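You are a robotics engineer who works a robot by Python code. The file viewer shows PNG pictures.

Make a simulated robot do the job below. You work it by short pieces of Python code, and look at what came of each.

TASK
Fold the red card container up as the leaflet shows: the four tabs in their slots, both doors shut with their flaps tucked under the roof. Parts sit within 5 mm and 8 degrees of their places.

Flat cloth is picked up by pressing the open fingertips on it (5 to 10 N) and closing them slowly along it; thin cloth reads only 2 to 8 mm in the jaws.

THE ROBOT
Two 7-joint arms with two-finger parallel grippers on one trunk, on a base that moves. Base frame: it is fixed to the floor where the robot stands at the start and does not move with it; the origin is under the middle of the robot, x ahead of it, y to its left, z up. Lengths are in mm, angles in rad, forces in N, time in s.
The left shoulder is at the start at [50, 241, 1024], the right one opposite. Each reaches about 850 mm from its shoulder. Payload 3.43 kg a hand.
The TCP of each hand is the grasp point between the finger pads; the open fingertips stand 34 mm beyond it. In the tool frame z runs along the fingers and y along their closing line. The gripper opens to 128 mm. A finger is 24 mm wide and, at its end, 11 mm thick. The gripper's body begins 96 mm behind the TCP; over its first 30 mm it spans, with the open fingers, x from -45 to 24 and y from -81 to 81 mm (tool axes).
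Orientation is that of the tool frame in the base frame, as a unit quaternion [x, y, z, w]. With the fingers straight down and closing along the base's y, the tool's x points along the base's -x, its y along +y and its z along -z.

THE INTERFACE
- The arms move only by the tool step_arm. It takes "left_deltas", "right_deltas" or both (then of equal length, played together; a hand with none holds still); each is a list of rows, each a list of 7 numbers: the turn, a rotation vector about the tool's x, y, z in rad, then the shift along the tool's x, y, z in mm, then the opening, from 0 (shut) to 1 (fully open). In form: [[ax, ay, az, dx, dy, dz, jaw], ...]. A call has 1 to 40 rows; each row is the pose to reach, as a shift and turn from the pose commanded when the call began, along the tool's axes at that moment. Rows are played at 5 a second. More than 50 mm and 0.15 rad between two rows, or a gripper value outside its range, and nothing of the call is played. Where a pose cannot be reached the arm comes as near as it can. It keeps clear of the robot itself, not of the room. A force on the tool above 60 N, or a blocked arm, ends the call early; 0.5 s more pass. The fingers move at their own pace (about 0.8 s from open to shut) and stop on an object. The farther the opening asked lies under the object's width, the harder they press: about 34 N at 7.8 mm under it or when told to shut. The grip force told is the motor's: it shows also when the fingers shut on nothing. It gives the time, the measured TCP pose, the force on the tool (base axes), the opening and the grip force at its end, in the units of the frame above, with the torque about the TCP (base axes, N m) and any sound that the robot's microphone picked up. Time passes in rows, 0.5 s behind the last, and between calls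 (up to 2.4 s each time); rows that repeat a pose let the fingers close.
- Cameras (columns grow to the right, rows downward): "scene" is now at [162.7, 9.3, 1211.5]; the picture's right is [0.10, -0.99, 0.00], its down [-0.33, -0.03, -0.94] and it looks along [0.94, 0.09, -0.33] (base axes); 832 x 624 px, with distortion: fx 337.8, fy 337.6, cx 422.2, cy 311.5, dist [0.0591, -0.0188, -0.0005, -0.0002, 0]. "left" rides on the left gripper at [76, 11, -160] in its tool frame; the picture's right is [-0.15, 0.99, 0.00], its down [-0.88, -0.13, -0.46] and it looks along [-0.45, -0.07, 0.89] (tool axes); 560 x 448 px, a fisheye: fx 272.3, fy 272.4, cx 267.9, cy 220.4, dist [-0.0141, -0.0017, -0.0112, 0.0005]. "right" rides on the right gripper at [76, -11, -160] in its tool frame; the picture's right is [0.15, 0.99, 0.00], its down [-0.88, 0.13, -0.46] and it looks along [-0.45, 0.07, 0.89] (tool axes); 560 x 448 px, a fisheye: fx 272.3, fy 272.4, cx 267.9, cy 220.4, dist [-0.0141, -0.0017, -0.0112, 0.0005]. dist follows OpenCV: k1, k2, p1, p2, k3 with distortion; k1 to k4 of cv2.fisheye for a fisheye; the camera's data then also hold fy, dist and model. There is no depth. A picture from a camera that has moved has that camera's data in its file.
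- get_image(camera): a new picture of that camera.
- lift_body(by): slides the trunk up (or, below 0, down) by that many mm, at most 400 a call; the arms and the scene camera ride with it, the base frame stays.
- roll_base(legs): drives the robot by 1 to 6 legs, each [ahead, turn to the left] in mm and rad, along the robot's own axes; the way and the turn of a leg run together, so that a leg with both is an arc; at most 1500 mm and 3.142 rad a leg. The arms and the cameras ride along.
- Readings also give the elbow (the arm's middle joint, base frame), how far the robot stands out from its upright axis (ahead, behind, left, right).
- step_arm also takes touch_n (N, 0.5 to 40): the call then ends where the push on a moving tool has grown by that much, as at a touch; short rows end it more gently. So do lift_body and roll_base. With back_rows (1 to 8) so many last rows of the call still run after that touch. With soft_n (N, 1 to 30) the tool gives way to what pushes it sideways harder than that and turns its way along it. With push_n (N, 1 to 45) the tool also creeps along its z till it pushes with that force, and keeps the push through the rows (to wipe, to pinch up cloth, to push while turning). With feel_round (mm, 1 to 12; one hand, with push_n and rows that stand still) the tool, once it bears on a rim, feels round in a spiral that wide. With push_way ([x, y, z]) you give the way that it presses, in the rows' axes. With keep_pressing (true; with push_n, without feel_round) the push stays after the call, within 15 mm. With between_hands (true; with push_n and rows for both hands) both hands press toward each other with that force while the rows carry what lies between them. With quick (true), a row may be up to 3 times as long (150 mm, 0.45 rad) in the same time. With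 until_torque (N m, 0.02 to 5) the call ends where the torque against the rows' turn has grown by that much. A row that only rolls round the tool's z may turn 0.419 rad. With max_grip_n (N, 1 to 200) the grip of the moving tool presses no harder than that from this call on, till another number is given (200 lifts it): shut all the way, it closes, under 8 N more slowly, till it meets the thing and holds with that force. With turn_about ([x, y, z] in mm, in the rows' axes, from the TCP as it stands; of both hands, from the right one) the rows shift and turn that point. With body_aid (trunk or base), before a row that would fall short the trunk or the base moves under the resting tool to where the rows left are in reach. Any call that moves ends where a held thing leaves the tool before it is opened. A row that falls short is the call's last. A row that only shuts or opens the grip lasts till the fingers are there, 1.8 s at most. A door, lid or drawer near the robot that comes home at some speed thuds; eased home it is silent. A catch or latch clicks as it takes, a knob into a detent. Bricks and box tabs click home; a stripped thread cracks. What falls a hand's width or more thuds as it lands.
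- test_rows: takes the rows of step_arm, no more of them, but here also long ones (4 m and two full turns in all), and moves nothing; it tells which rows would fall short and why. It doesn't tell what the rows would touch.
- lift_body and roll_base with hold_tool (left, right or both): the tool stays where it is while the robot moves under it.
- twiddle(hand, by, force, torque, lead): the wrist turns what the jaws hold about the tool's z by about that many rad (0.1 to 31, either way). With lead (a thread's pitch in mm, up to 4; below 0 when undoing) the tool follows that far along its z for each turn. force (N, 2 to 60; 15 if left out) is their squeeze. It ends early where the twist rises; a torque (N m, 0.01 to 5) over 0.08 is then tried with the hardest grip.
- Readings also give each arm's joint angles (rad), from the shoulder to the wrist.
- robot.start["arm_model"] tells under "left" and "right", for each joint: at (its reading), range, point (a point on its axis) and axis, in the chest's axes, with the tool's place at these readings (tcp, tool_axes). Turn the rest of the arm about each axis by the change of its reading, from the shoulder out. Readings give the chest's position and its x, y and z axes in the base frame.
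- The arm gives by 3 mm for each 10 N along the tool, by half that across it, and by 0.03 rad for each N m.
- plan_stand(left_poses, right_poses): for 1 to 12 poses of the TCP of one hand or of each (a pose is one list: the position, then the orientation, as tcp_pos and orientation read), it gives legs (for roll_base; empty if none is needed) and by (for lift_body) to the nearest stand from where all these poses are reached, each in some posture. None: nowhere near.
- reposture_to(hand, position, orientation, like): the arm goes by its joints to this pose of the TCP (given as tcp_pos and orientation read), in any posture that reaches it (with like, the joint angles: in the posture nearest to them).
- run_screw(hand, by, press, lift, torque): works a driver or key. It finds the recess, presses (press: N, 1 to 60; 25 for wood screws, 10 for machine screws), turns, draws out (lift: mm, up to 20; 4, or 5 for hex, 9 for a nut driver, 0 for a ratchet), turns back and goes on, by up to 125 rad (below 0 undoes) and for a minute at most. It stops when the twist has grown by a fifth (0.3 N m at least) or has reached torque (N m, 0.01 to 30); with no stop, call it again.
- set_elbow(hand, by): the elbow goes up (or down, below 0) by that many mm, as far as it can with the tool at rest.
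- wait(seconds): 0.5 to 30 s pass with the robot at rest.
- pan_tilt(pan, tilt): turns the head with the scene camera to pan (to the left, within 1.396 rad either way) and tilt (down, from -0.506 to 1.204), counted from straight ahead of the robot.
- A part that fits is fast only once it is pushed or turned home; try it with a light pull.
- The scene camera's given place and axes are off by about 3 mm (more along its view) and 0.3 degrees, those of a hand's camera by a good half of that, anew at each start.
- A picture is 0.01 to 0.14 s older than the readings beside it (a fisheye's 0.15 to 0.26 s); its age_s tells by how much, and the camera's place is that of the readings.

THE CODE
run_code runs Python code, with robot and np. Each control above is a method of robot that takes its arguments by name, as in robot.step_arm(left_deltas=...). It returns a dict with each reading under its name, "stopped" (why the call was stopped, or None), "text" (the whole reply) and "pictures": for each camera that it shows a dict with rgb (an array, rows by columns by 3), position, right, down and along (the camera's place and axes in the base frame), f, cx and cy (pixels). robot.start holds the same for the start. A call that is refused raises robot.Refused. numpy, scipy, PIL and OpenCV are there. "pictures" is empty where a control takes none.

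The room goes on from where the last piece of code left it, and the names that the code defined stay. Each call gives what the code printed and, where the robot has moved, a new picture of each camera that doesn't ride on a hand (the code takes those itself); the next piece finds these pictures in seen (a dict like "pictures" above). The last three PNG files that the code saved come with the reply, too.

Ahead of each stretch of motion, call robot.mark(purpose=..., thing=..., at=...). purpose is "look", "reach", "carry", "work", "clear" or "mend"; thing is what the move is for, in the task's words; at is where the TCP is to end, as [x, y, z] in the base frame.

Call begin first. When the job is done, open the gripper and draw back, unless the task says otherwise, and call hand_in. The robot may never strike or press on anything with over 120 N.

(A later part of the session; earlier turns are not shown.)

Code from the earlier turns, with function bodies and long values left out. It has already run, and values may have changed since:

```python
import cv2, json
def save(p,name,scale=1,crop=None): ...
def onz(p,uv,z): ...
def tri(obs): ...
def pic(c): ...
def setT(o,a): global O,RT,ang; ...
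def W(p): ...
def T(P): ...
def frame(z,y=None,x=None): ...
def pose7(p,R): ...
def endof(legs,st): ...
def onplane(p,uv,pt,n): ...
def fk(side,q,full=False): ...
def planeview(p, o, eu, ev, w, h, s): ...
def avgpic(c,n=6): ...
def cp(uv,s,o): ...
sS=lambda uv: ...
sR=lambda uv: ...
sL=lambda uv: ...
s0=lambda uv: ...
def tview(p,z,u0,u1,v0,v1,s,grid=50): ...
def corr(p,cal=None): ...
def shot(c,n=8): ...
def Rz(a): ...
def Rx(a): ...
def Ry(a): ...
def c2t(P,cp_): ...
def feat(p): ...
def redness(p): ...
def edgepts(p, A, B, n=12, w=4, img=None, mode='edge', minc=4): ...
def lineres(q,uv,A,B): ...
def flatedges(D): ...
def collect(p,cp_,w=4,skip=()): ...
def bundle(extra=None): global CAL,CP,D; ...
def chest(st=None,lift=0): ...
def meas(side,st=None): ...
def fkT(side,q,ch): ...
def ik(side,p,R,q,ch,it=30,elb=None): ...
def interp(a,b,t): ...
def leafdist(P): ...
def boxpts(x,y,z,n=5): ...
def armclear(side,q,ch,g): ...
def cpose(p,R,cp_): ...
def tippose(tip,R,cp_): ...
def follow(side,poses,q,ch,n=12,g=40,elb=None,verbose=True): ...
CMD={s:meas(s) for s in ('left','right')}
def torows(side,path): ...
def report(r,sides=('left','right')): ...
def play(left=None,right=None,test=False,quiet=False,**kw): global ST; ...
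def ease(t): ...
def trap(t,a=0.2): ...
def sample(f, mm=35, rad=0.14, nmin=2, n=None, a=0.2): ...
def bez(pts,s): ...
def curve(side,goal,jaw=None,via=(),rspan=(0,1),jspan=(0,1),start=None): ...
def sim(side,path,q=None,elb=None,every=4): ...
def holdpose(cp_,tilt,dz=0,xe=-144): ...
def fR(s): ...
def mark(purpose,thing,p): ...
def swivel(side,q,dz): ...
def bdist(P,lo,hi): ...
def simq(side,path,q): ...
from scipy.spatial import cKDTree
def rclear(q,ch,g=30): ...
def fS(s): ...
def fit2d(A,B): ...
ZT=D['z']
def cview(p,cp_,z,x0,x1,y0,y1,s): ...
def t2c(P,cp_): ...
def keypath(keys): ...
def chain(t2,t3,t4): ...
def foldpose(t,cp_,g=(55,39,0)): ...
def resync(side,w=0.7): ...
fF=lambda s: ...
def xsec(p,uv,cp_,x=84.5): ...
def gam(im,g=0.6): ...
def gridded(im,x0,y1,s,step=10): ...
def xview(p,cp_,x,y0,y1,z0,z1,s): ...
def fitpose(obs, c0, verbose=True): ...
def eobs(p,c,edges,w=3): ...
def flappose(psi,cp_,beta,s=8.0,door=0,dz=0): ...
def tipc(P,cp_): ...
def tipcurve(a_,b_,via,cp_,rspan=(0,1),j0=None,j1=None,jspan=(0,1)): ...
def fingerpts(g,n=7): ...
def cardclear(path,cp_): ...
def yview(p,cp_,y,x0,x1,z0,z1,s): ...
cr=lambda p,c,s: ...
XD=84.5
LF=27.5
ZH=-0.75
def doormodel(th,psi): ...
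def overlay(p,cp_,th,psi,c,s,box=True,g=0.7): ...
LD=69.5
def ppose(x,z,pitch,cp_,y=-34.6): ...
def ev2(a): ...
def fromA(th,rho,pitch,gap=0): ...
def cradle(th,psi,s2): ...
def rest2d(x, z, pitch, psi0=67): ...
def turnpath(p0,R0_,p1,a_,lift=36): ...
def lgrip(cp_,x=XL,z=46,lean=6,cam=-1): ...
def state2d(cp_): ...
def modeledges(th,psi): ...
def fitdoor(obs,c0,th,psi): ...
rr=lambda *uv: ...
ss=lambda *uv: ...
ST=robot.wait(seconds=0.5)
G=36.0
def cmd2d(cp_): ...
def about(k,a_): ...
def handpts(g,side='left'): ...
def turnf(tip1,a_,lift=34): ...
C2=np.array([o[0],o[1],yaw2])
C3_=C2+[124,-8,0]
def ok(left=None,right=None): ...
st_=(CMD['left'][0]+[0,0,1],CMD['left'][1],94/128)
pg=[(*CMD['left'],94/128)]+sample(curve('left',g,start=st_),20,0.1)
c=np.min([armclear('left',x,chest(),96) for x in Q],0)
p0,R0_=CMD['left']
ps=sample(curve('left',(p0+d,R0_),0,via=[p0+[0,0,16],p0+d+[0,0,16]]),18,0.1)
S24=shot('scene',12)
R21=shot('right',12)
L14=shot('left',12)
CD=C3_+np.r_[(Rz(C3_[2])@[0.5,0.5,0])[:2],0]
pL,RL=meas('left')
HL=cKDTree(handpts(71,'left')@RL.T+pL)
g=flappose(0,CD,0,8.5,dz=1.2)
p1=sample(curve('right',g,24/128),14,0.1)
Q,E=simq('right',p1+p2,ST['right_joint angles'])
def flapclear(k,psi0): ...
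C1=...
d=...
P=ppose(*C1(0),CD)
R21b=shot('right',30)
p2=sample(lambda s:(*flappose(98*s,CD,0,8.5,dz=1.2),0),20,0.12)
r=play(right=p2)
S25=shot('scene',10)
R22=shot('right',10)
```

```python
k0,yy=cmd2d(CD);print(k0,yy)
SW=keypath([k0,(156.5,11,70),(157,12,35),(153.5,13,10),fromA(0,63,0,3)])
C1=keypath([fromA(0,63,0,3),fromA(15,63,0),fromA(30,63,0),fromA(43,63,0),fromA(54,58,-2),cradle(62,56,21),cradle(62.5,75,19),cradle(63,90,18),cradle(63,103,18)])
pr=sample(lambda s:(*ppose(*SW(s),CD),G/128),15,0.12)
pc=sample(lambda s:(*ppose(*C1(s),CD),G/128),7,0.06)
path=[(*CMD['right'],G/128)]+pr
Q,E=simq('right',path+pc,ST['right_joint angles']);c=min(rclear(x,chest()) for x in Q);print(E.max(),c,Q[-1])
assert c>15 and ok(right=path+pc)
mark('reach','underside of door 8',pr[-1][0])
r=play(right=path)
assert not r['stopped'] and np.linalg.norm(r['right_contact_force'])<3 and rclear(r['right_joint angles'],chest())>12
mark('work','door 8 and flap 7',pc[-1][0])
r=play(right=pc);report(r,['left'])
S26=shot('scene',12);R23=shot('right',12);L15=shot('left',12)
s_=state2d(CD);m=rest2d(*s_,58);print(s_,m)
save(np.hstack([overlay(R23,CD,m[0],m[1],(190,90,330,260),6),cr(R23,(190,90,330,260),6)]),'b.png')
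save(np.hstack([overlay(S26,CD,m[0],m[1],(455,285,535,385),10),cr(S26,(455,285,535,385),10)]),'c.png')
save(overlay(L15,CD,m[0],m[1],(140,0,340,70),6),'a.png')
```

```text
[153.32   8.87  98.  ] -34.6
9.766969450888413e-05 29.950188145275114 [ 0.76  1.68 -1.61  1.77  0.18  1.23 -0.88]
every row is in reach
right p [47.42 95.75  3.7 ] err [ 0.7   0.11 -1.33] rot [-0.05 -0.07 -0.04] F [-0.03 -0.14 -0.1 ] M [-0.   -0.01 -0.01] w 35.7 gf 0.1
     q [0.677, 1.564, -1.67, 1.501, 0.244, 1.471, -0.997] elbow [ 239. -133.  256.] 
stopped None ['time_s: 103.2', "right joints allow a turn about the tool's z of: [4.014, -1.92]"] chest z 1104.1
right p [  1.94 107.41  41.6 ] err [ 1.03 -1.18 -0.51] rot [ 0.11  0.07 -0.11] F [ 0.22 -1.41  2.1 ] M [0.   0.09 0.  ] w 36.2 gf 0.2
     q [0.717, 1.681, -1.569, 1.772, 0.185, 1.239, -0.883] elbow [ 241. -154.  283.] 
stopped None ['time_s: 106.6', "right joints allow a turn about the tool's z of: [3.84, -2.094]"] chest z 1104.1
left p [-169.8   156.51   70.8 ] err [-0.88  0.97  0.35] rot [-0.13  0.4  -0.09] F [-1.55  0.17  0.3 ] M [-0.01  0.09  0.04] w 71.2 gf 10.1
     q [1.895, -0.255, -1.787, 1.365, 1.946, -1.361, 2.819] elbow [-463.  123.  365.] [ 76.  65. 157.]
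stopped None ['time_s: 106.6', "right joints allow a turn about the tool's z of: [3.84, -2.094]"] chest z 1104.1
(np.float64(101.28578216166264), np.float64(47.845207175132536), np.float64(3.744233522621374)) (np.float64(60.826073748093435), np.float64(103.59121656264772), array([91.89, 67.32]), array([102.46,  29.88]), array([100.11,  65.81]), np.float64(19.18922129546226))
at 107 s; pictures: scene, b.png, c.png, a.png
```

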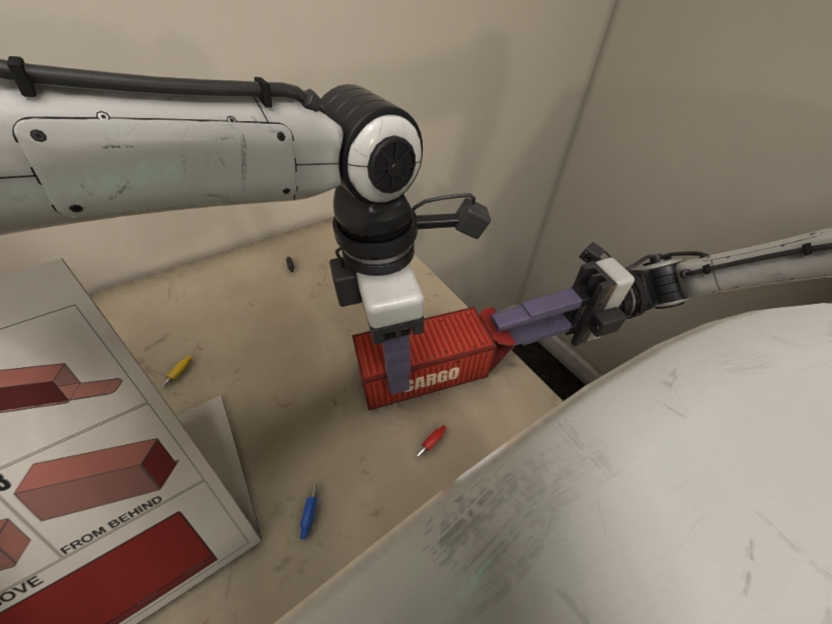

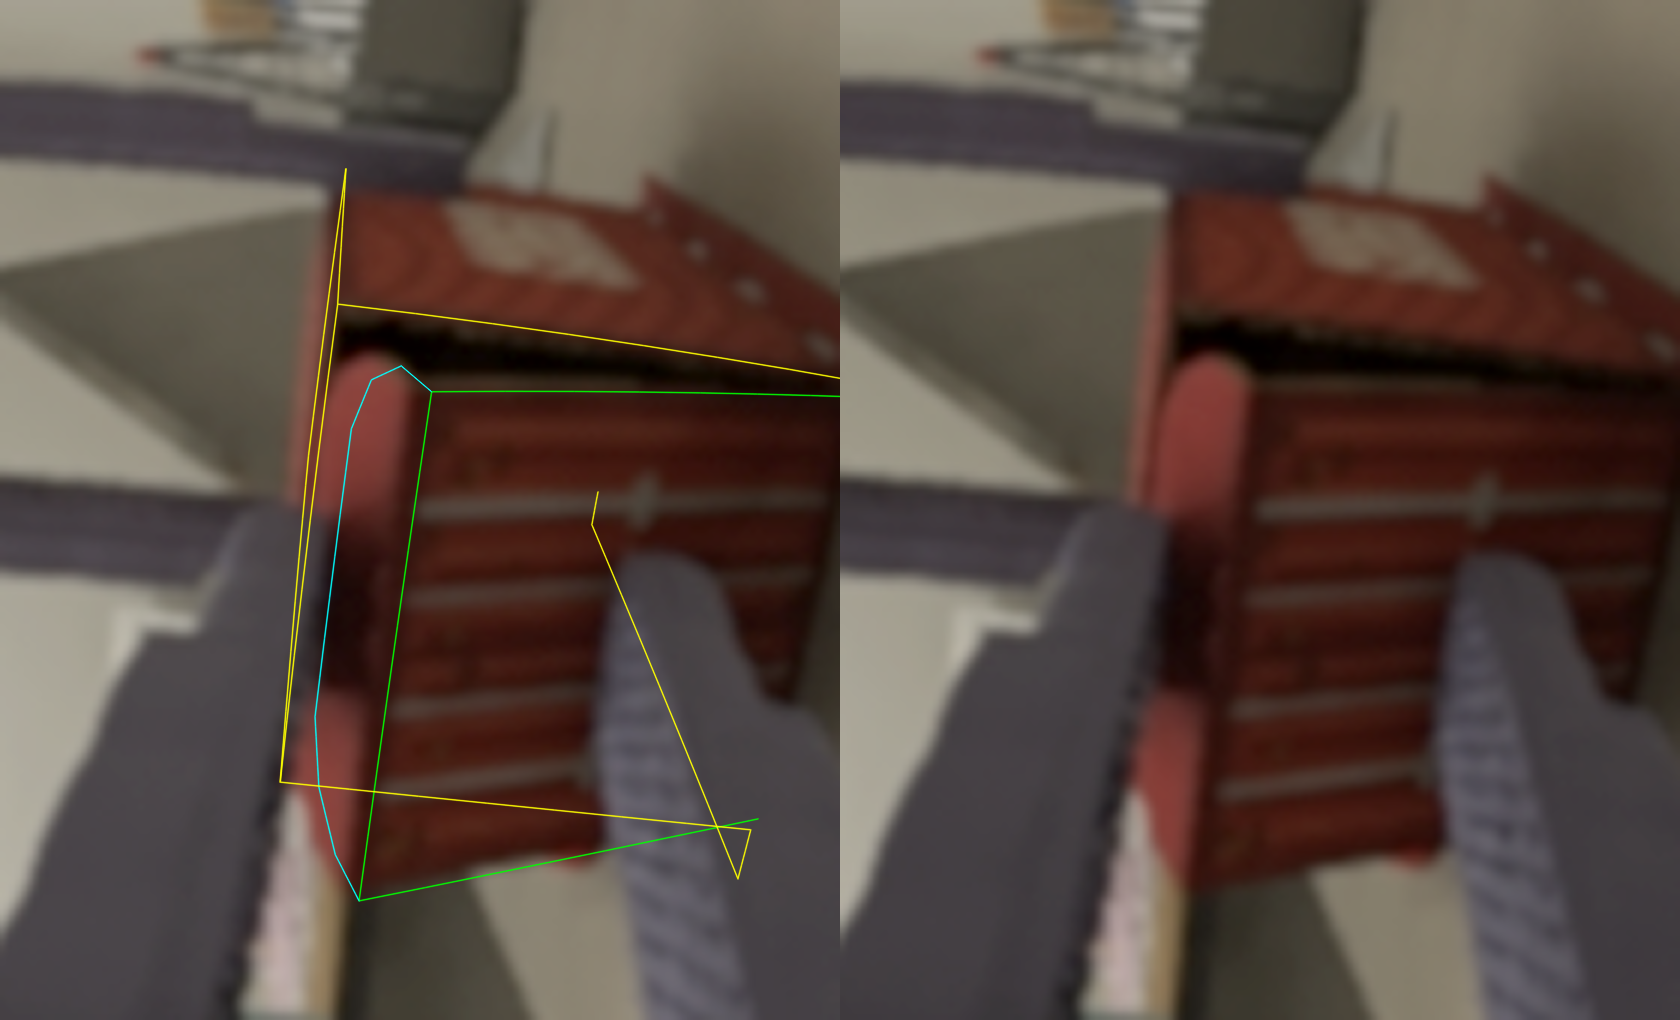

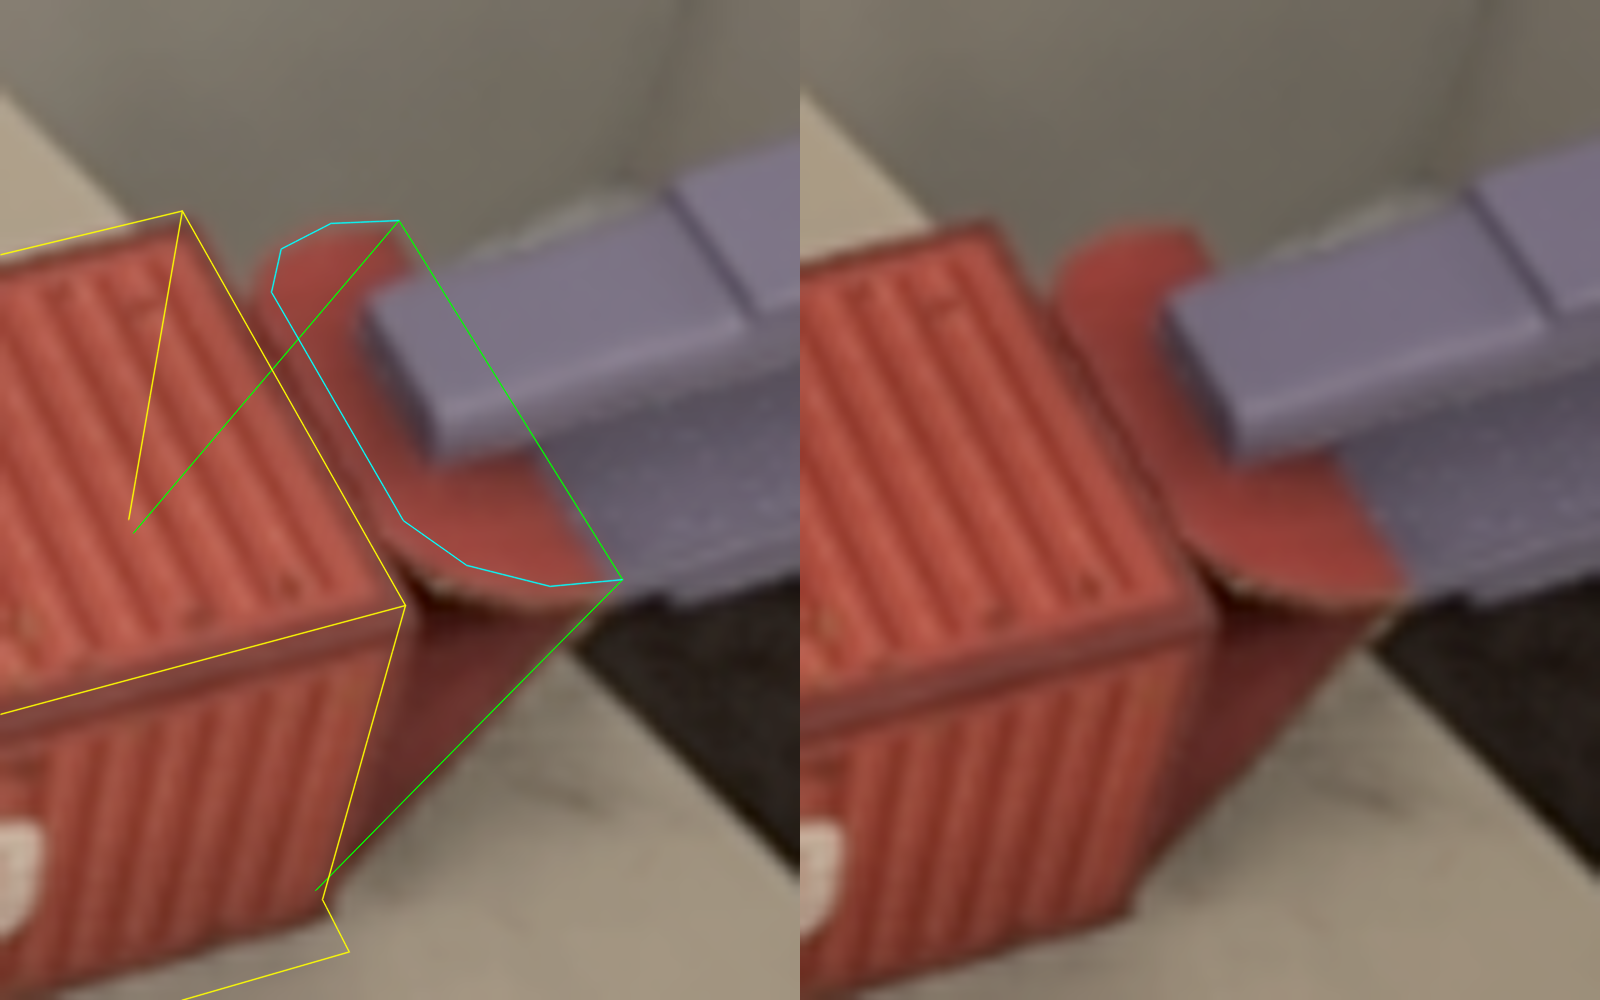

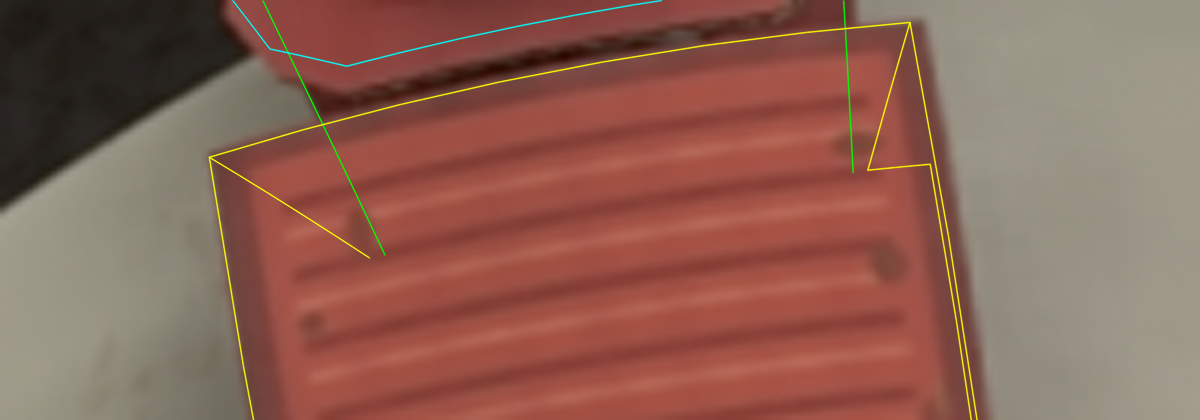

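```python
def fromB(x,z,pitch): c=np.array([x,z])-G/2*ev2(pitch+90);return [c[0],c[1],pitch]
k0,yy=cmd2d(CD);B0=rest2d(*k0)[4];print(k0,B0)
keys=[fromB(B0[0]+0.2,B0[1]-1.4,3.5),fromB(B0[0]+0.3,B0[1]-2.6,3),fromB(B0[0]-0.7,B0[1]-2.6,3),fromB(B0[0]-3,B0[1]-2.2,4),fromB(B0[0]-6,B0[1]-1.7,5.5),fromB(B0[0]-9,B0[1]-1.2,7.5),fromB(B0[0]-10.7,B0[1]-0.9,8.5)]
pc=[(*ppose(*k,CD,yy),G/128) for k in keys]
mark('work','flap 7 under the roof',pc[-1][0])
r=play(right=pc,touch_n=6);report(r,['left'])
S27=shot('scene',12);R24=shot('right',12);L16=shot('left',12)
s_=state2d(CD);m=rest2d(*s_,58);print(s_,m)
save(np.hstack([overlay(R24,CD,m[0],m[1],(190,90,330,260),6),cr(R24,(190,90,330,260),6)]),'b.png')
save(np.hstack([overlay(S27,CD,m[0],m[1],(455,285,535,385),10),cr(S27,(455,285,535,385),10)]),'c.png')
save(overlay(L16,CD,m[0],m[1],(140,0,340,70),6),'a.png')
```

```text
[99.98 48.3   3.84] [98.77 66.26]
right p [ -7.1  109.09  43.1 ] err [ 1.17 -2.11 -1.02] rot [-0.07 -0.21 -0.16] F [ 3.24 -0.36  1.9 ] M [-0.01 -0.09 -0.04] w 36.4 gf 1.7
     q [0.728, 1.723, -1.527, 1.847, 0.119, 1.134, -0.812] elbow [ 240. -163.  294.] 
stopped None ['time_s: 108.3', "right joints allow a turn about the tool's z of: [3.84, -2.269]"] chest z 1104.1
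left p [-169.08  156.5    71.1 ] err [-0.16  0.97  0.65] rot [-0.    0.3  -0.09] F [-2.47  0.28  0.3 ] M [ 0.05  0.08 -0.05] w 71.2 gf 9.4
     q [1.897, -0.253, -1.787, 1.365, 1.946, -1.361, 2.819] elbow [-459.  124.  362.] [ 77.  66. 157.]
stopped None ['time_s: 108.3', "right joints allow a turn about the tool's z of: [3.84, -2.269]"] chest z 1104.1
(np.float64(92.45275615348305), np.float64(46.407262445158985), np.float64(8.72622469524618)) (np.float64(71.3832449781172), np.float64(114.2324680536475), array([79.32, 62.42]), array([95.18, 28.62]), array([89.72, 64.2 ]), np.float64(16.98964666735454))
at 108 s; pictures: scene, b.png, c.png, a.png
```

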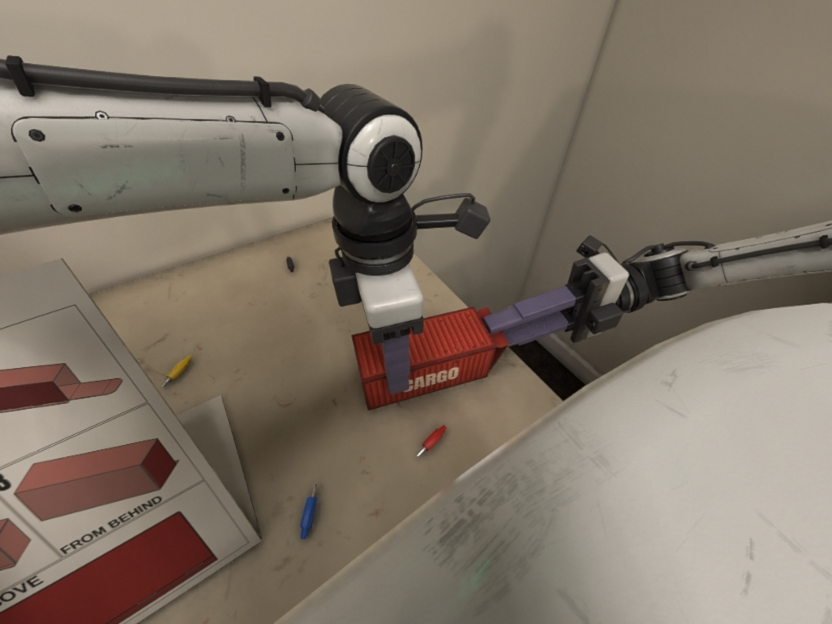

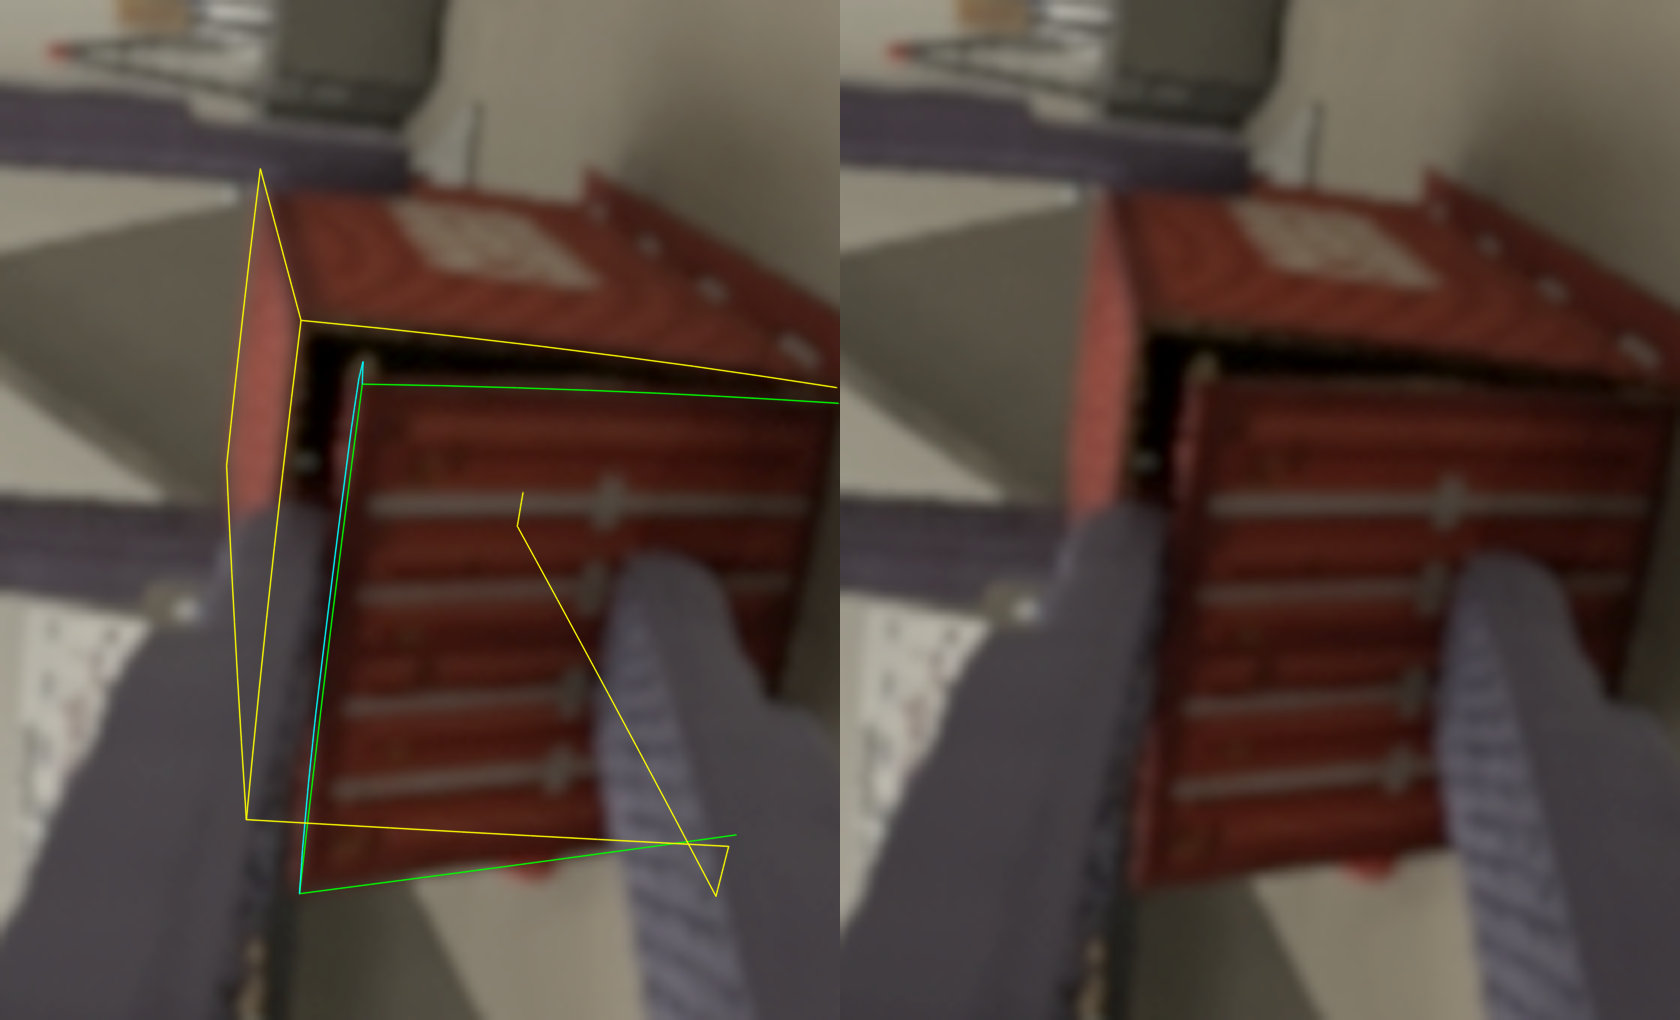

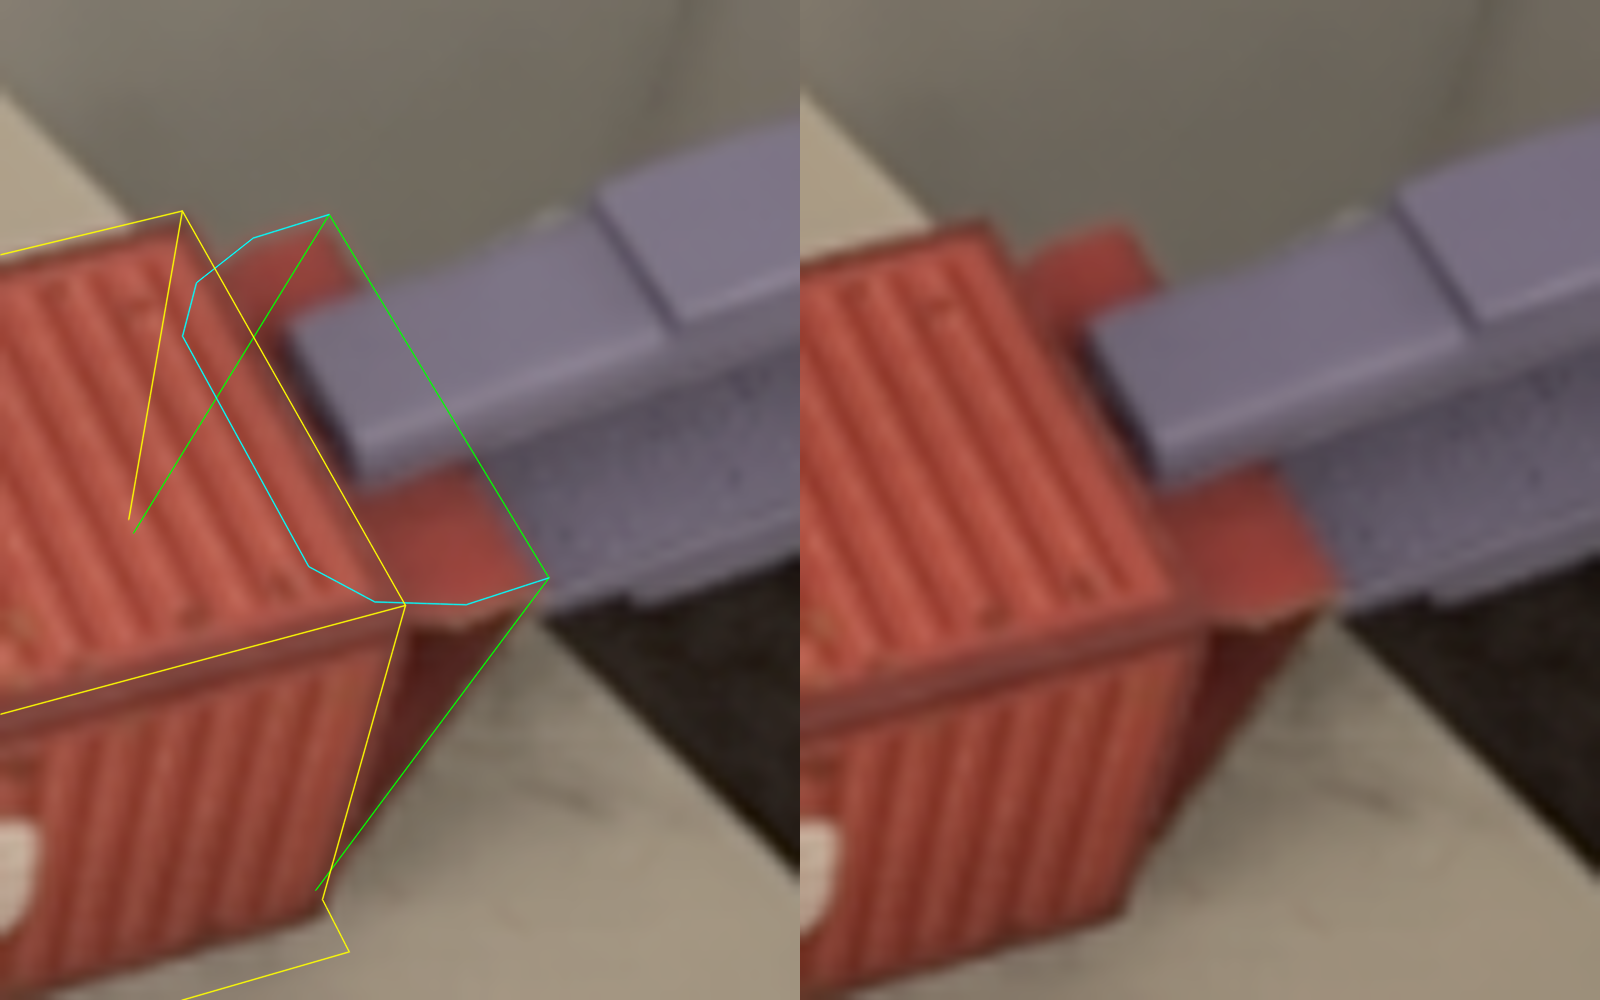

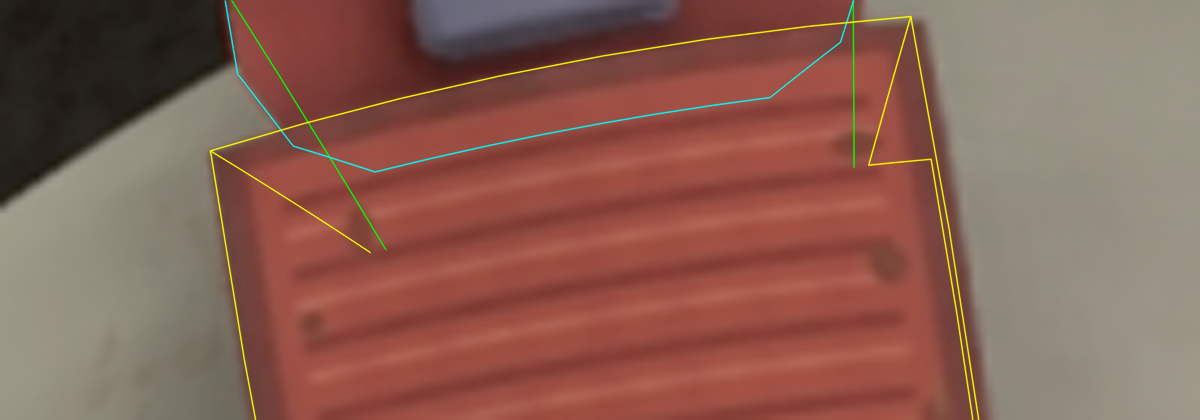

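```python
k0,yy=cmd2d(CD)
C3=keypath([k0,fromA(77.5,34.5,5),fromA(81.5,38,2),fromA(86,40.5,0.5),fromA(90.5,41.5,1.3)])
C4=keypath([C3(1),(89,56.5,2),(93,54.5,3),(94.5,46.5,4)])
pc=sample(lambda s:(*ppose(*C3(s),CD,yy),G/128),3,0.045)+sample(lambda s:(*ppose(*C4(s),CD,yy),G/128),5,0.045)
mark('work','door 8',pc[-1][0])
r=play(right=pc,touch_n=8);report(r,['left'])
S28=shot('scene',8);L17=shot('left',8)
save(overlay(L17,CD,90,90,(140,0,340,70),6),'a.png')
assert not r['stopped']
k0,yy=cmd2d(CD)
pc=[(*ppose(k0[0]-d,k0[1]-d*0.1,k0[2],CD,yy),G/128) for d in (2,4.5,7,9,10.5,12,13.5,15)]
mark('work','door 8',pc[-3][0])
r=play(right=pc,touch_n=8);report(r,['left'])
S29=shot('scene',12);R25=shot('right',12);L18=shot('left',12)
print(state2d(CD))
save(np.vstack([cr(L17,(140,0,340,70),7),cr(L18,(140,0,340,70),7)]),'a.png')
save(np.hstack([overlay(R25,CD,90,90,(190,90,360,260),5),cr(R25,(190,90,360,260),5)]),'b.png')
save(np.hstack([cr(S28,(455,285,535,385),10),cr(S29,(455,285,535,385),10)]),'c.png')
```

```text
right p [ -4.49 107.7   39.2 ] err [-0.13 -2.39 -1.21] rot [-0.21 -0.12  0.16] F [ 0.11 -0.53  0.3 ] M [0.03 0.01 0.  ] w 35.8 gf 0.0
     q [0.707, 1.672, -1.555, 1.78, 0.178, 1.22, -0.876] elbow [ 239. -152.  282.] 
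stopped None ['time_s: 111.2', "right joints allow a turn about the tool's z of: [3.84, -2.094]"] chest z 1104.1
left p [-169.66  155.4    70.4 ] err [-0.75 -0.14 -0.05] rot [-0.11  0.28 -0.09] F [ 0.14 -0.03 -0.1 ] M [ 0.01 -0.    0.  ] w 71.1 gf 10.2
     q [1.895, -0.255, -1.787, 1.365, 1.946, -1.361, 2.82] elbow [-461.  125.  366.] [ 76.  65. 157.]
stopped None ['time_s: 111.2', "right joints allow a turn about the tool's z of: [3.84, -2.094]"] chest z 1104.1
right p [-13.92 112.48  38.6 ] err [0. 0. 0.] rot [0. 0. 0.] F [ 0.97 -0.2  -0.9 ] M [-0.05 -0.03  0.01] w 35.8 gf 0.1
     q [0.705, 1.662, -1.55, 1.803, 0.185, 1.183, -0.88] elbow [ 239. -149.  279.] 
stopped stopped in row 8 (right hand): the force on the tool changed by as much as was asked; the commanded pose now lies on the row's line, as far along as the tool got ['time_s: 113.4', "right joints allow a turn about the tool's z of: [3.84, -2.094]", "stopped in row 8 (right hand): the force on the tool changed by as much as was asked; the commanded pose now lies on the row's line, as far along as the tool got"] chest z 1104.1
left p [-171.79  157.7    70.4 ] err [-2.88  2.17 -0.05] rot [ 0.08  0.55 -0.14] F [-0.3   0.64 -0.8 ] M [-0.03 -0.06 -0.02] w 71.1 gf 9.4
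     q [1.895, -0.25, -1.789, 1.367, 1.944, -1.365, 2.815] elbow [-464.  121.  361.] [ 76.  65. 155.]
stopped stopped in row 8 (right hand): the force on the tool changed by as much as was asked; the commanded pose now lies on the row's line, as far along as the tool got ['time_s: 113.4', "right joints allow a turn about the tool's z of: [3.84, -2.094]", "stopped in row 8 (right hand): the force on the tool changed by as much as was asked; the commanded pose now lies on the row's line, as far along as the tool got"] chest z 1104.1
(np.float64(84.66011057046407), np.float64(44.651982881229856), np.float64(4.070604373899579))
at 113 s; pictures: scene, a.png, b.png, c.png
```

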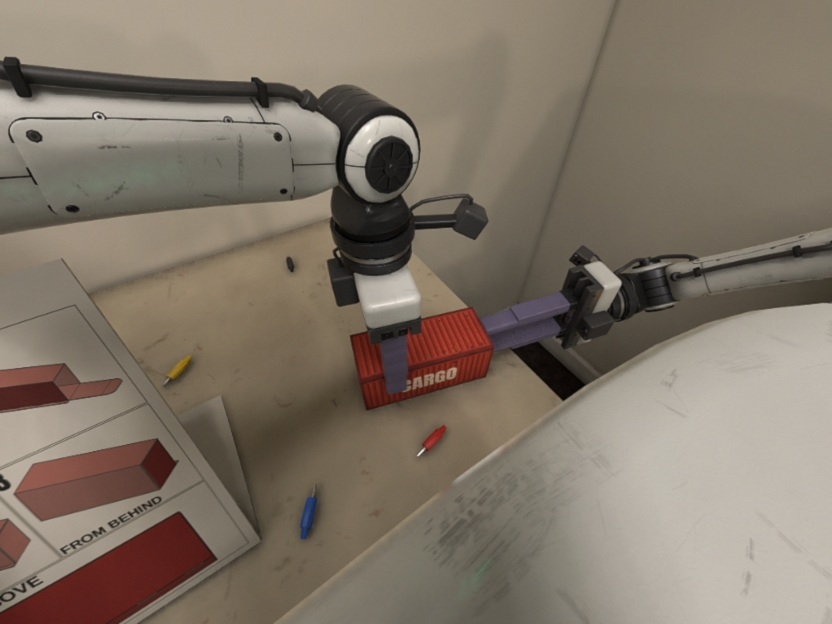

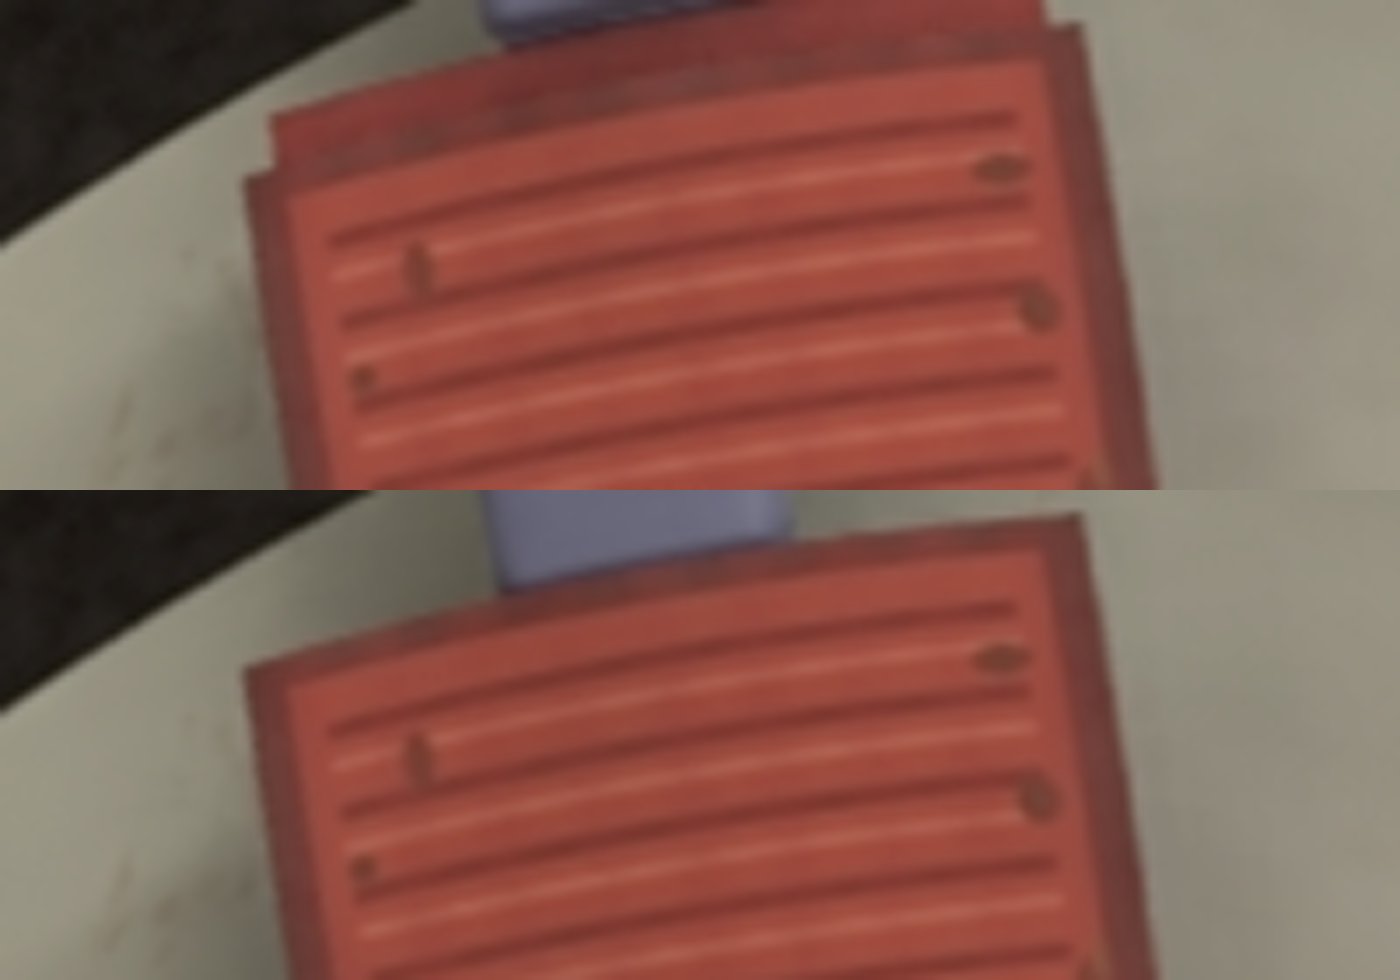

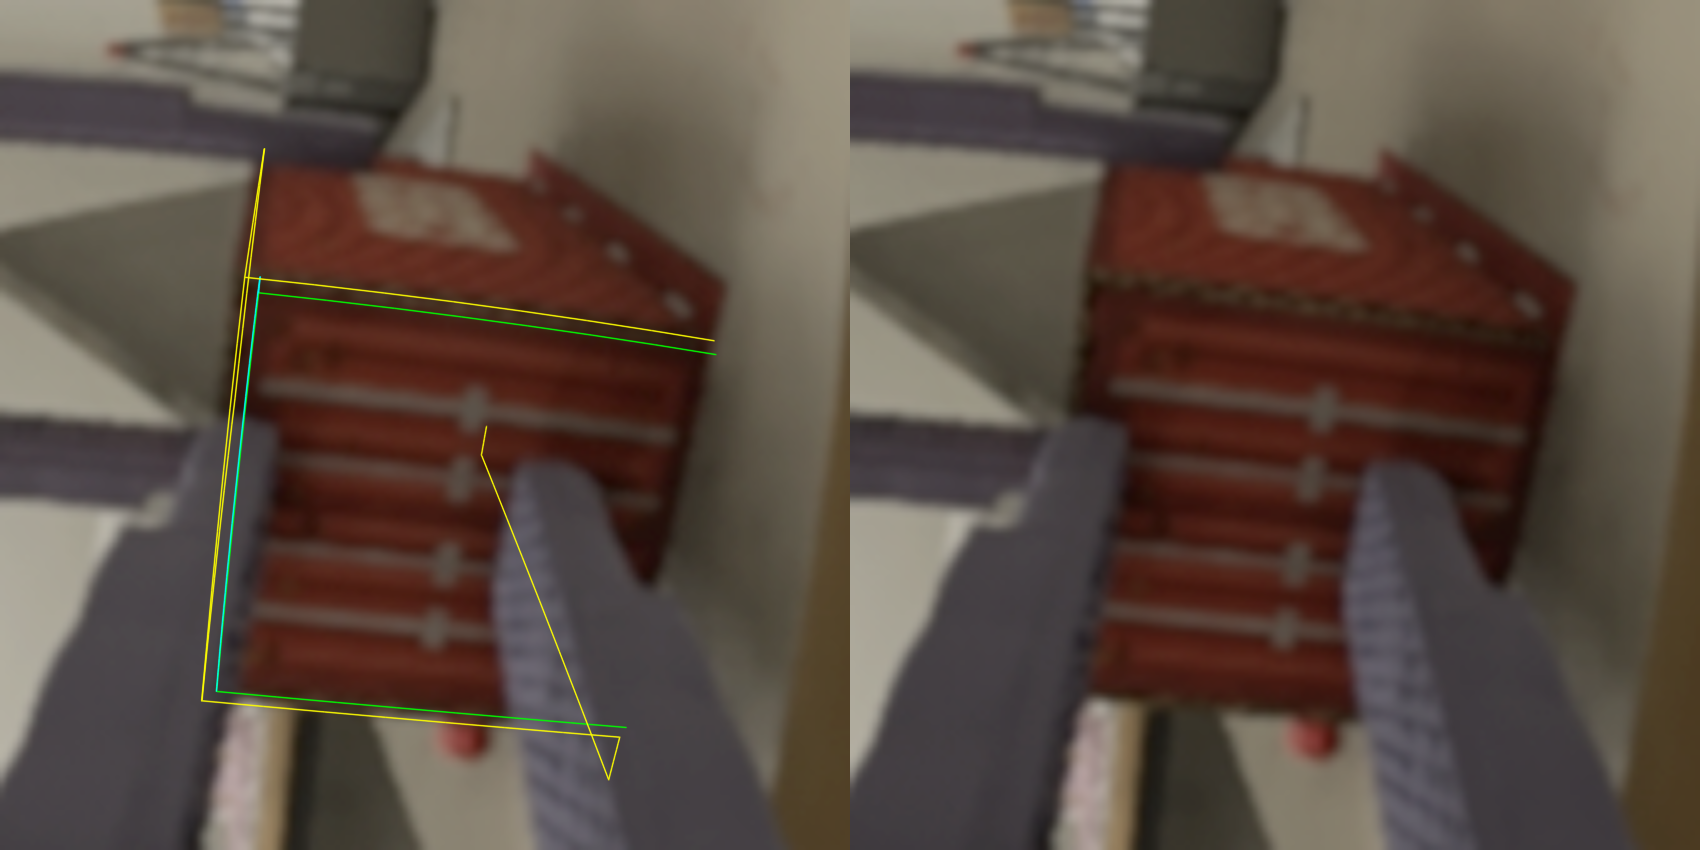

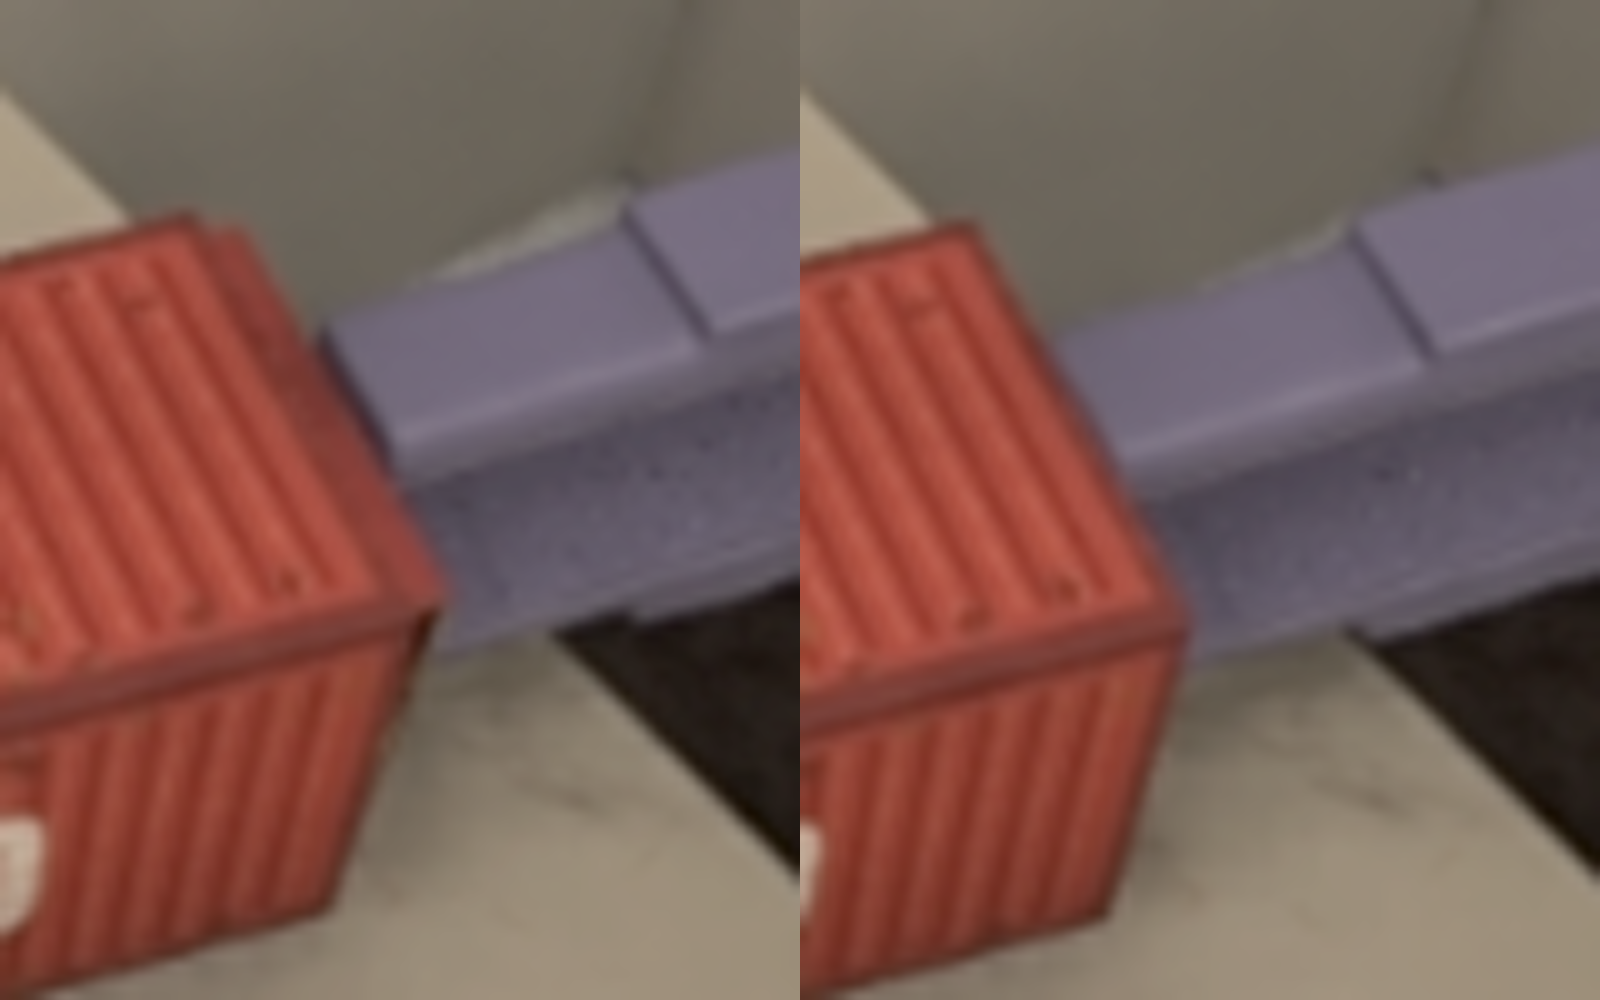

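```python
resync('left',0.6)
p0,R0_=CMD['left']
st_=(p0+[0,0,-1],R0_,104/128)
pl=[(p0+[0,0,-1],R0_,0)]+[st_]*3+sample(curve('left',(p0+[-25,-5,135],R0_),1.0,via=[p0+[0,0,70]],start=st_),25,0.1)
pr=sample(tipcurve(CMD['right'],ppose(170,125,22,CD,10),[[140,-35,52]],CD,j0=G/128,j1=1.0,jspan=(0.3,1)),n=len(pl))
Q,E=simq('right',pr,ST['right_joint angles']);c=min(rclear(x,chest()) for x in Q);print(c)
Q,E=simq('left',pl,ST['left_joint angles']);c2=np.min([armclear('left',x,chest(),128) for x in Q]);print(c2)
assert c>20 and c2>30 and ok(pl,pr)
mark('clear','red card container',pl[-1][0])
r=play(pl,pr)
S30=shot('scene',12);R26=shot('right',12);L19=shot('left',12)
save(cr(S30,(330,285,530,430),7),'a.png');save(gam(R26['rgb'],0.75),'b.png',2.5);save(gam(L19['rgb'],0.75),'c.png',2.5)
```

```text
41.513598871220104
63.45626365407573
every row is in reach
left p [-196.15  152.79  206.6 ] err [-0.51  0.95  1.18] rot [ 0.18  0.01 -0.16] F [ 0.33  0.58 -0.2 ] M [-0.03 -0.03  0.01] w 126.2 gf 0.0
     q [2.098, -0.152, -1.593, 1.337, 2.094, -1.595, 2.763] elbow [-495.  104.  426.] [137. 143. 152.]
right p [ 78.99 132.96 128.8 ] err [ 0.87 -0.14 -0.47] rot [-0.01 -0.    0.24] F [-0.36  0.36  0.1 ] M [ 0.    0.   -0.01] w 125.6 gf 0.1
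     q [0.742, 1.897, -1.173, 1.721, -0.113, 1.309, -0.361] elbow [ 229. -196.  337.] 
stopped None ['time_s: 116.1', "left joints allow a turn about the tool's z of: [5.76, -0.524]", "right joints allow a turn about the tool's z of: [4.189, -2.793]"] chest z 1103.8
at 116 s; pictures: scene, a.png, b.png, c.png
```

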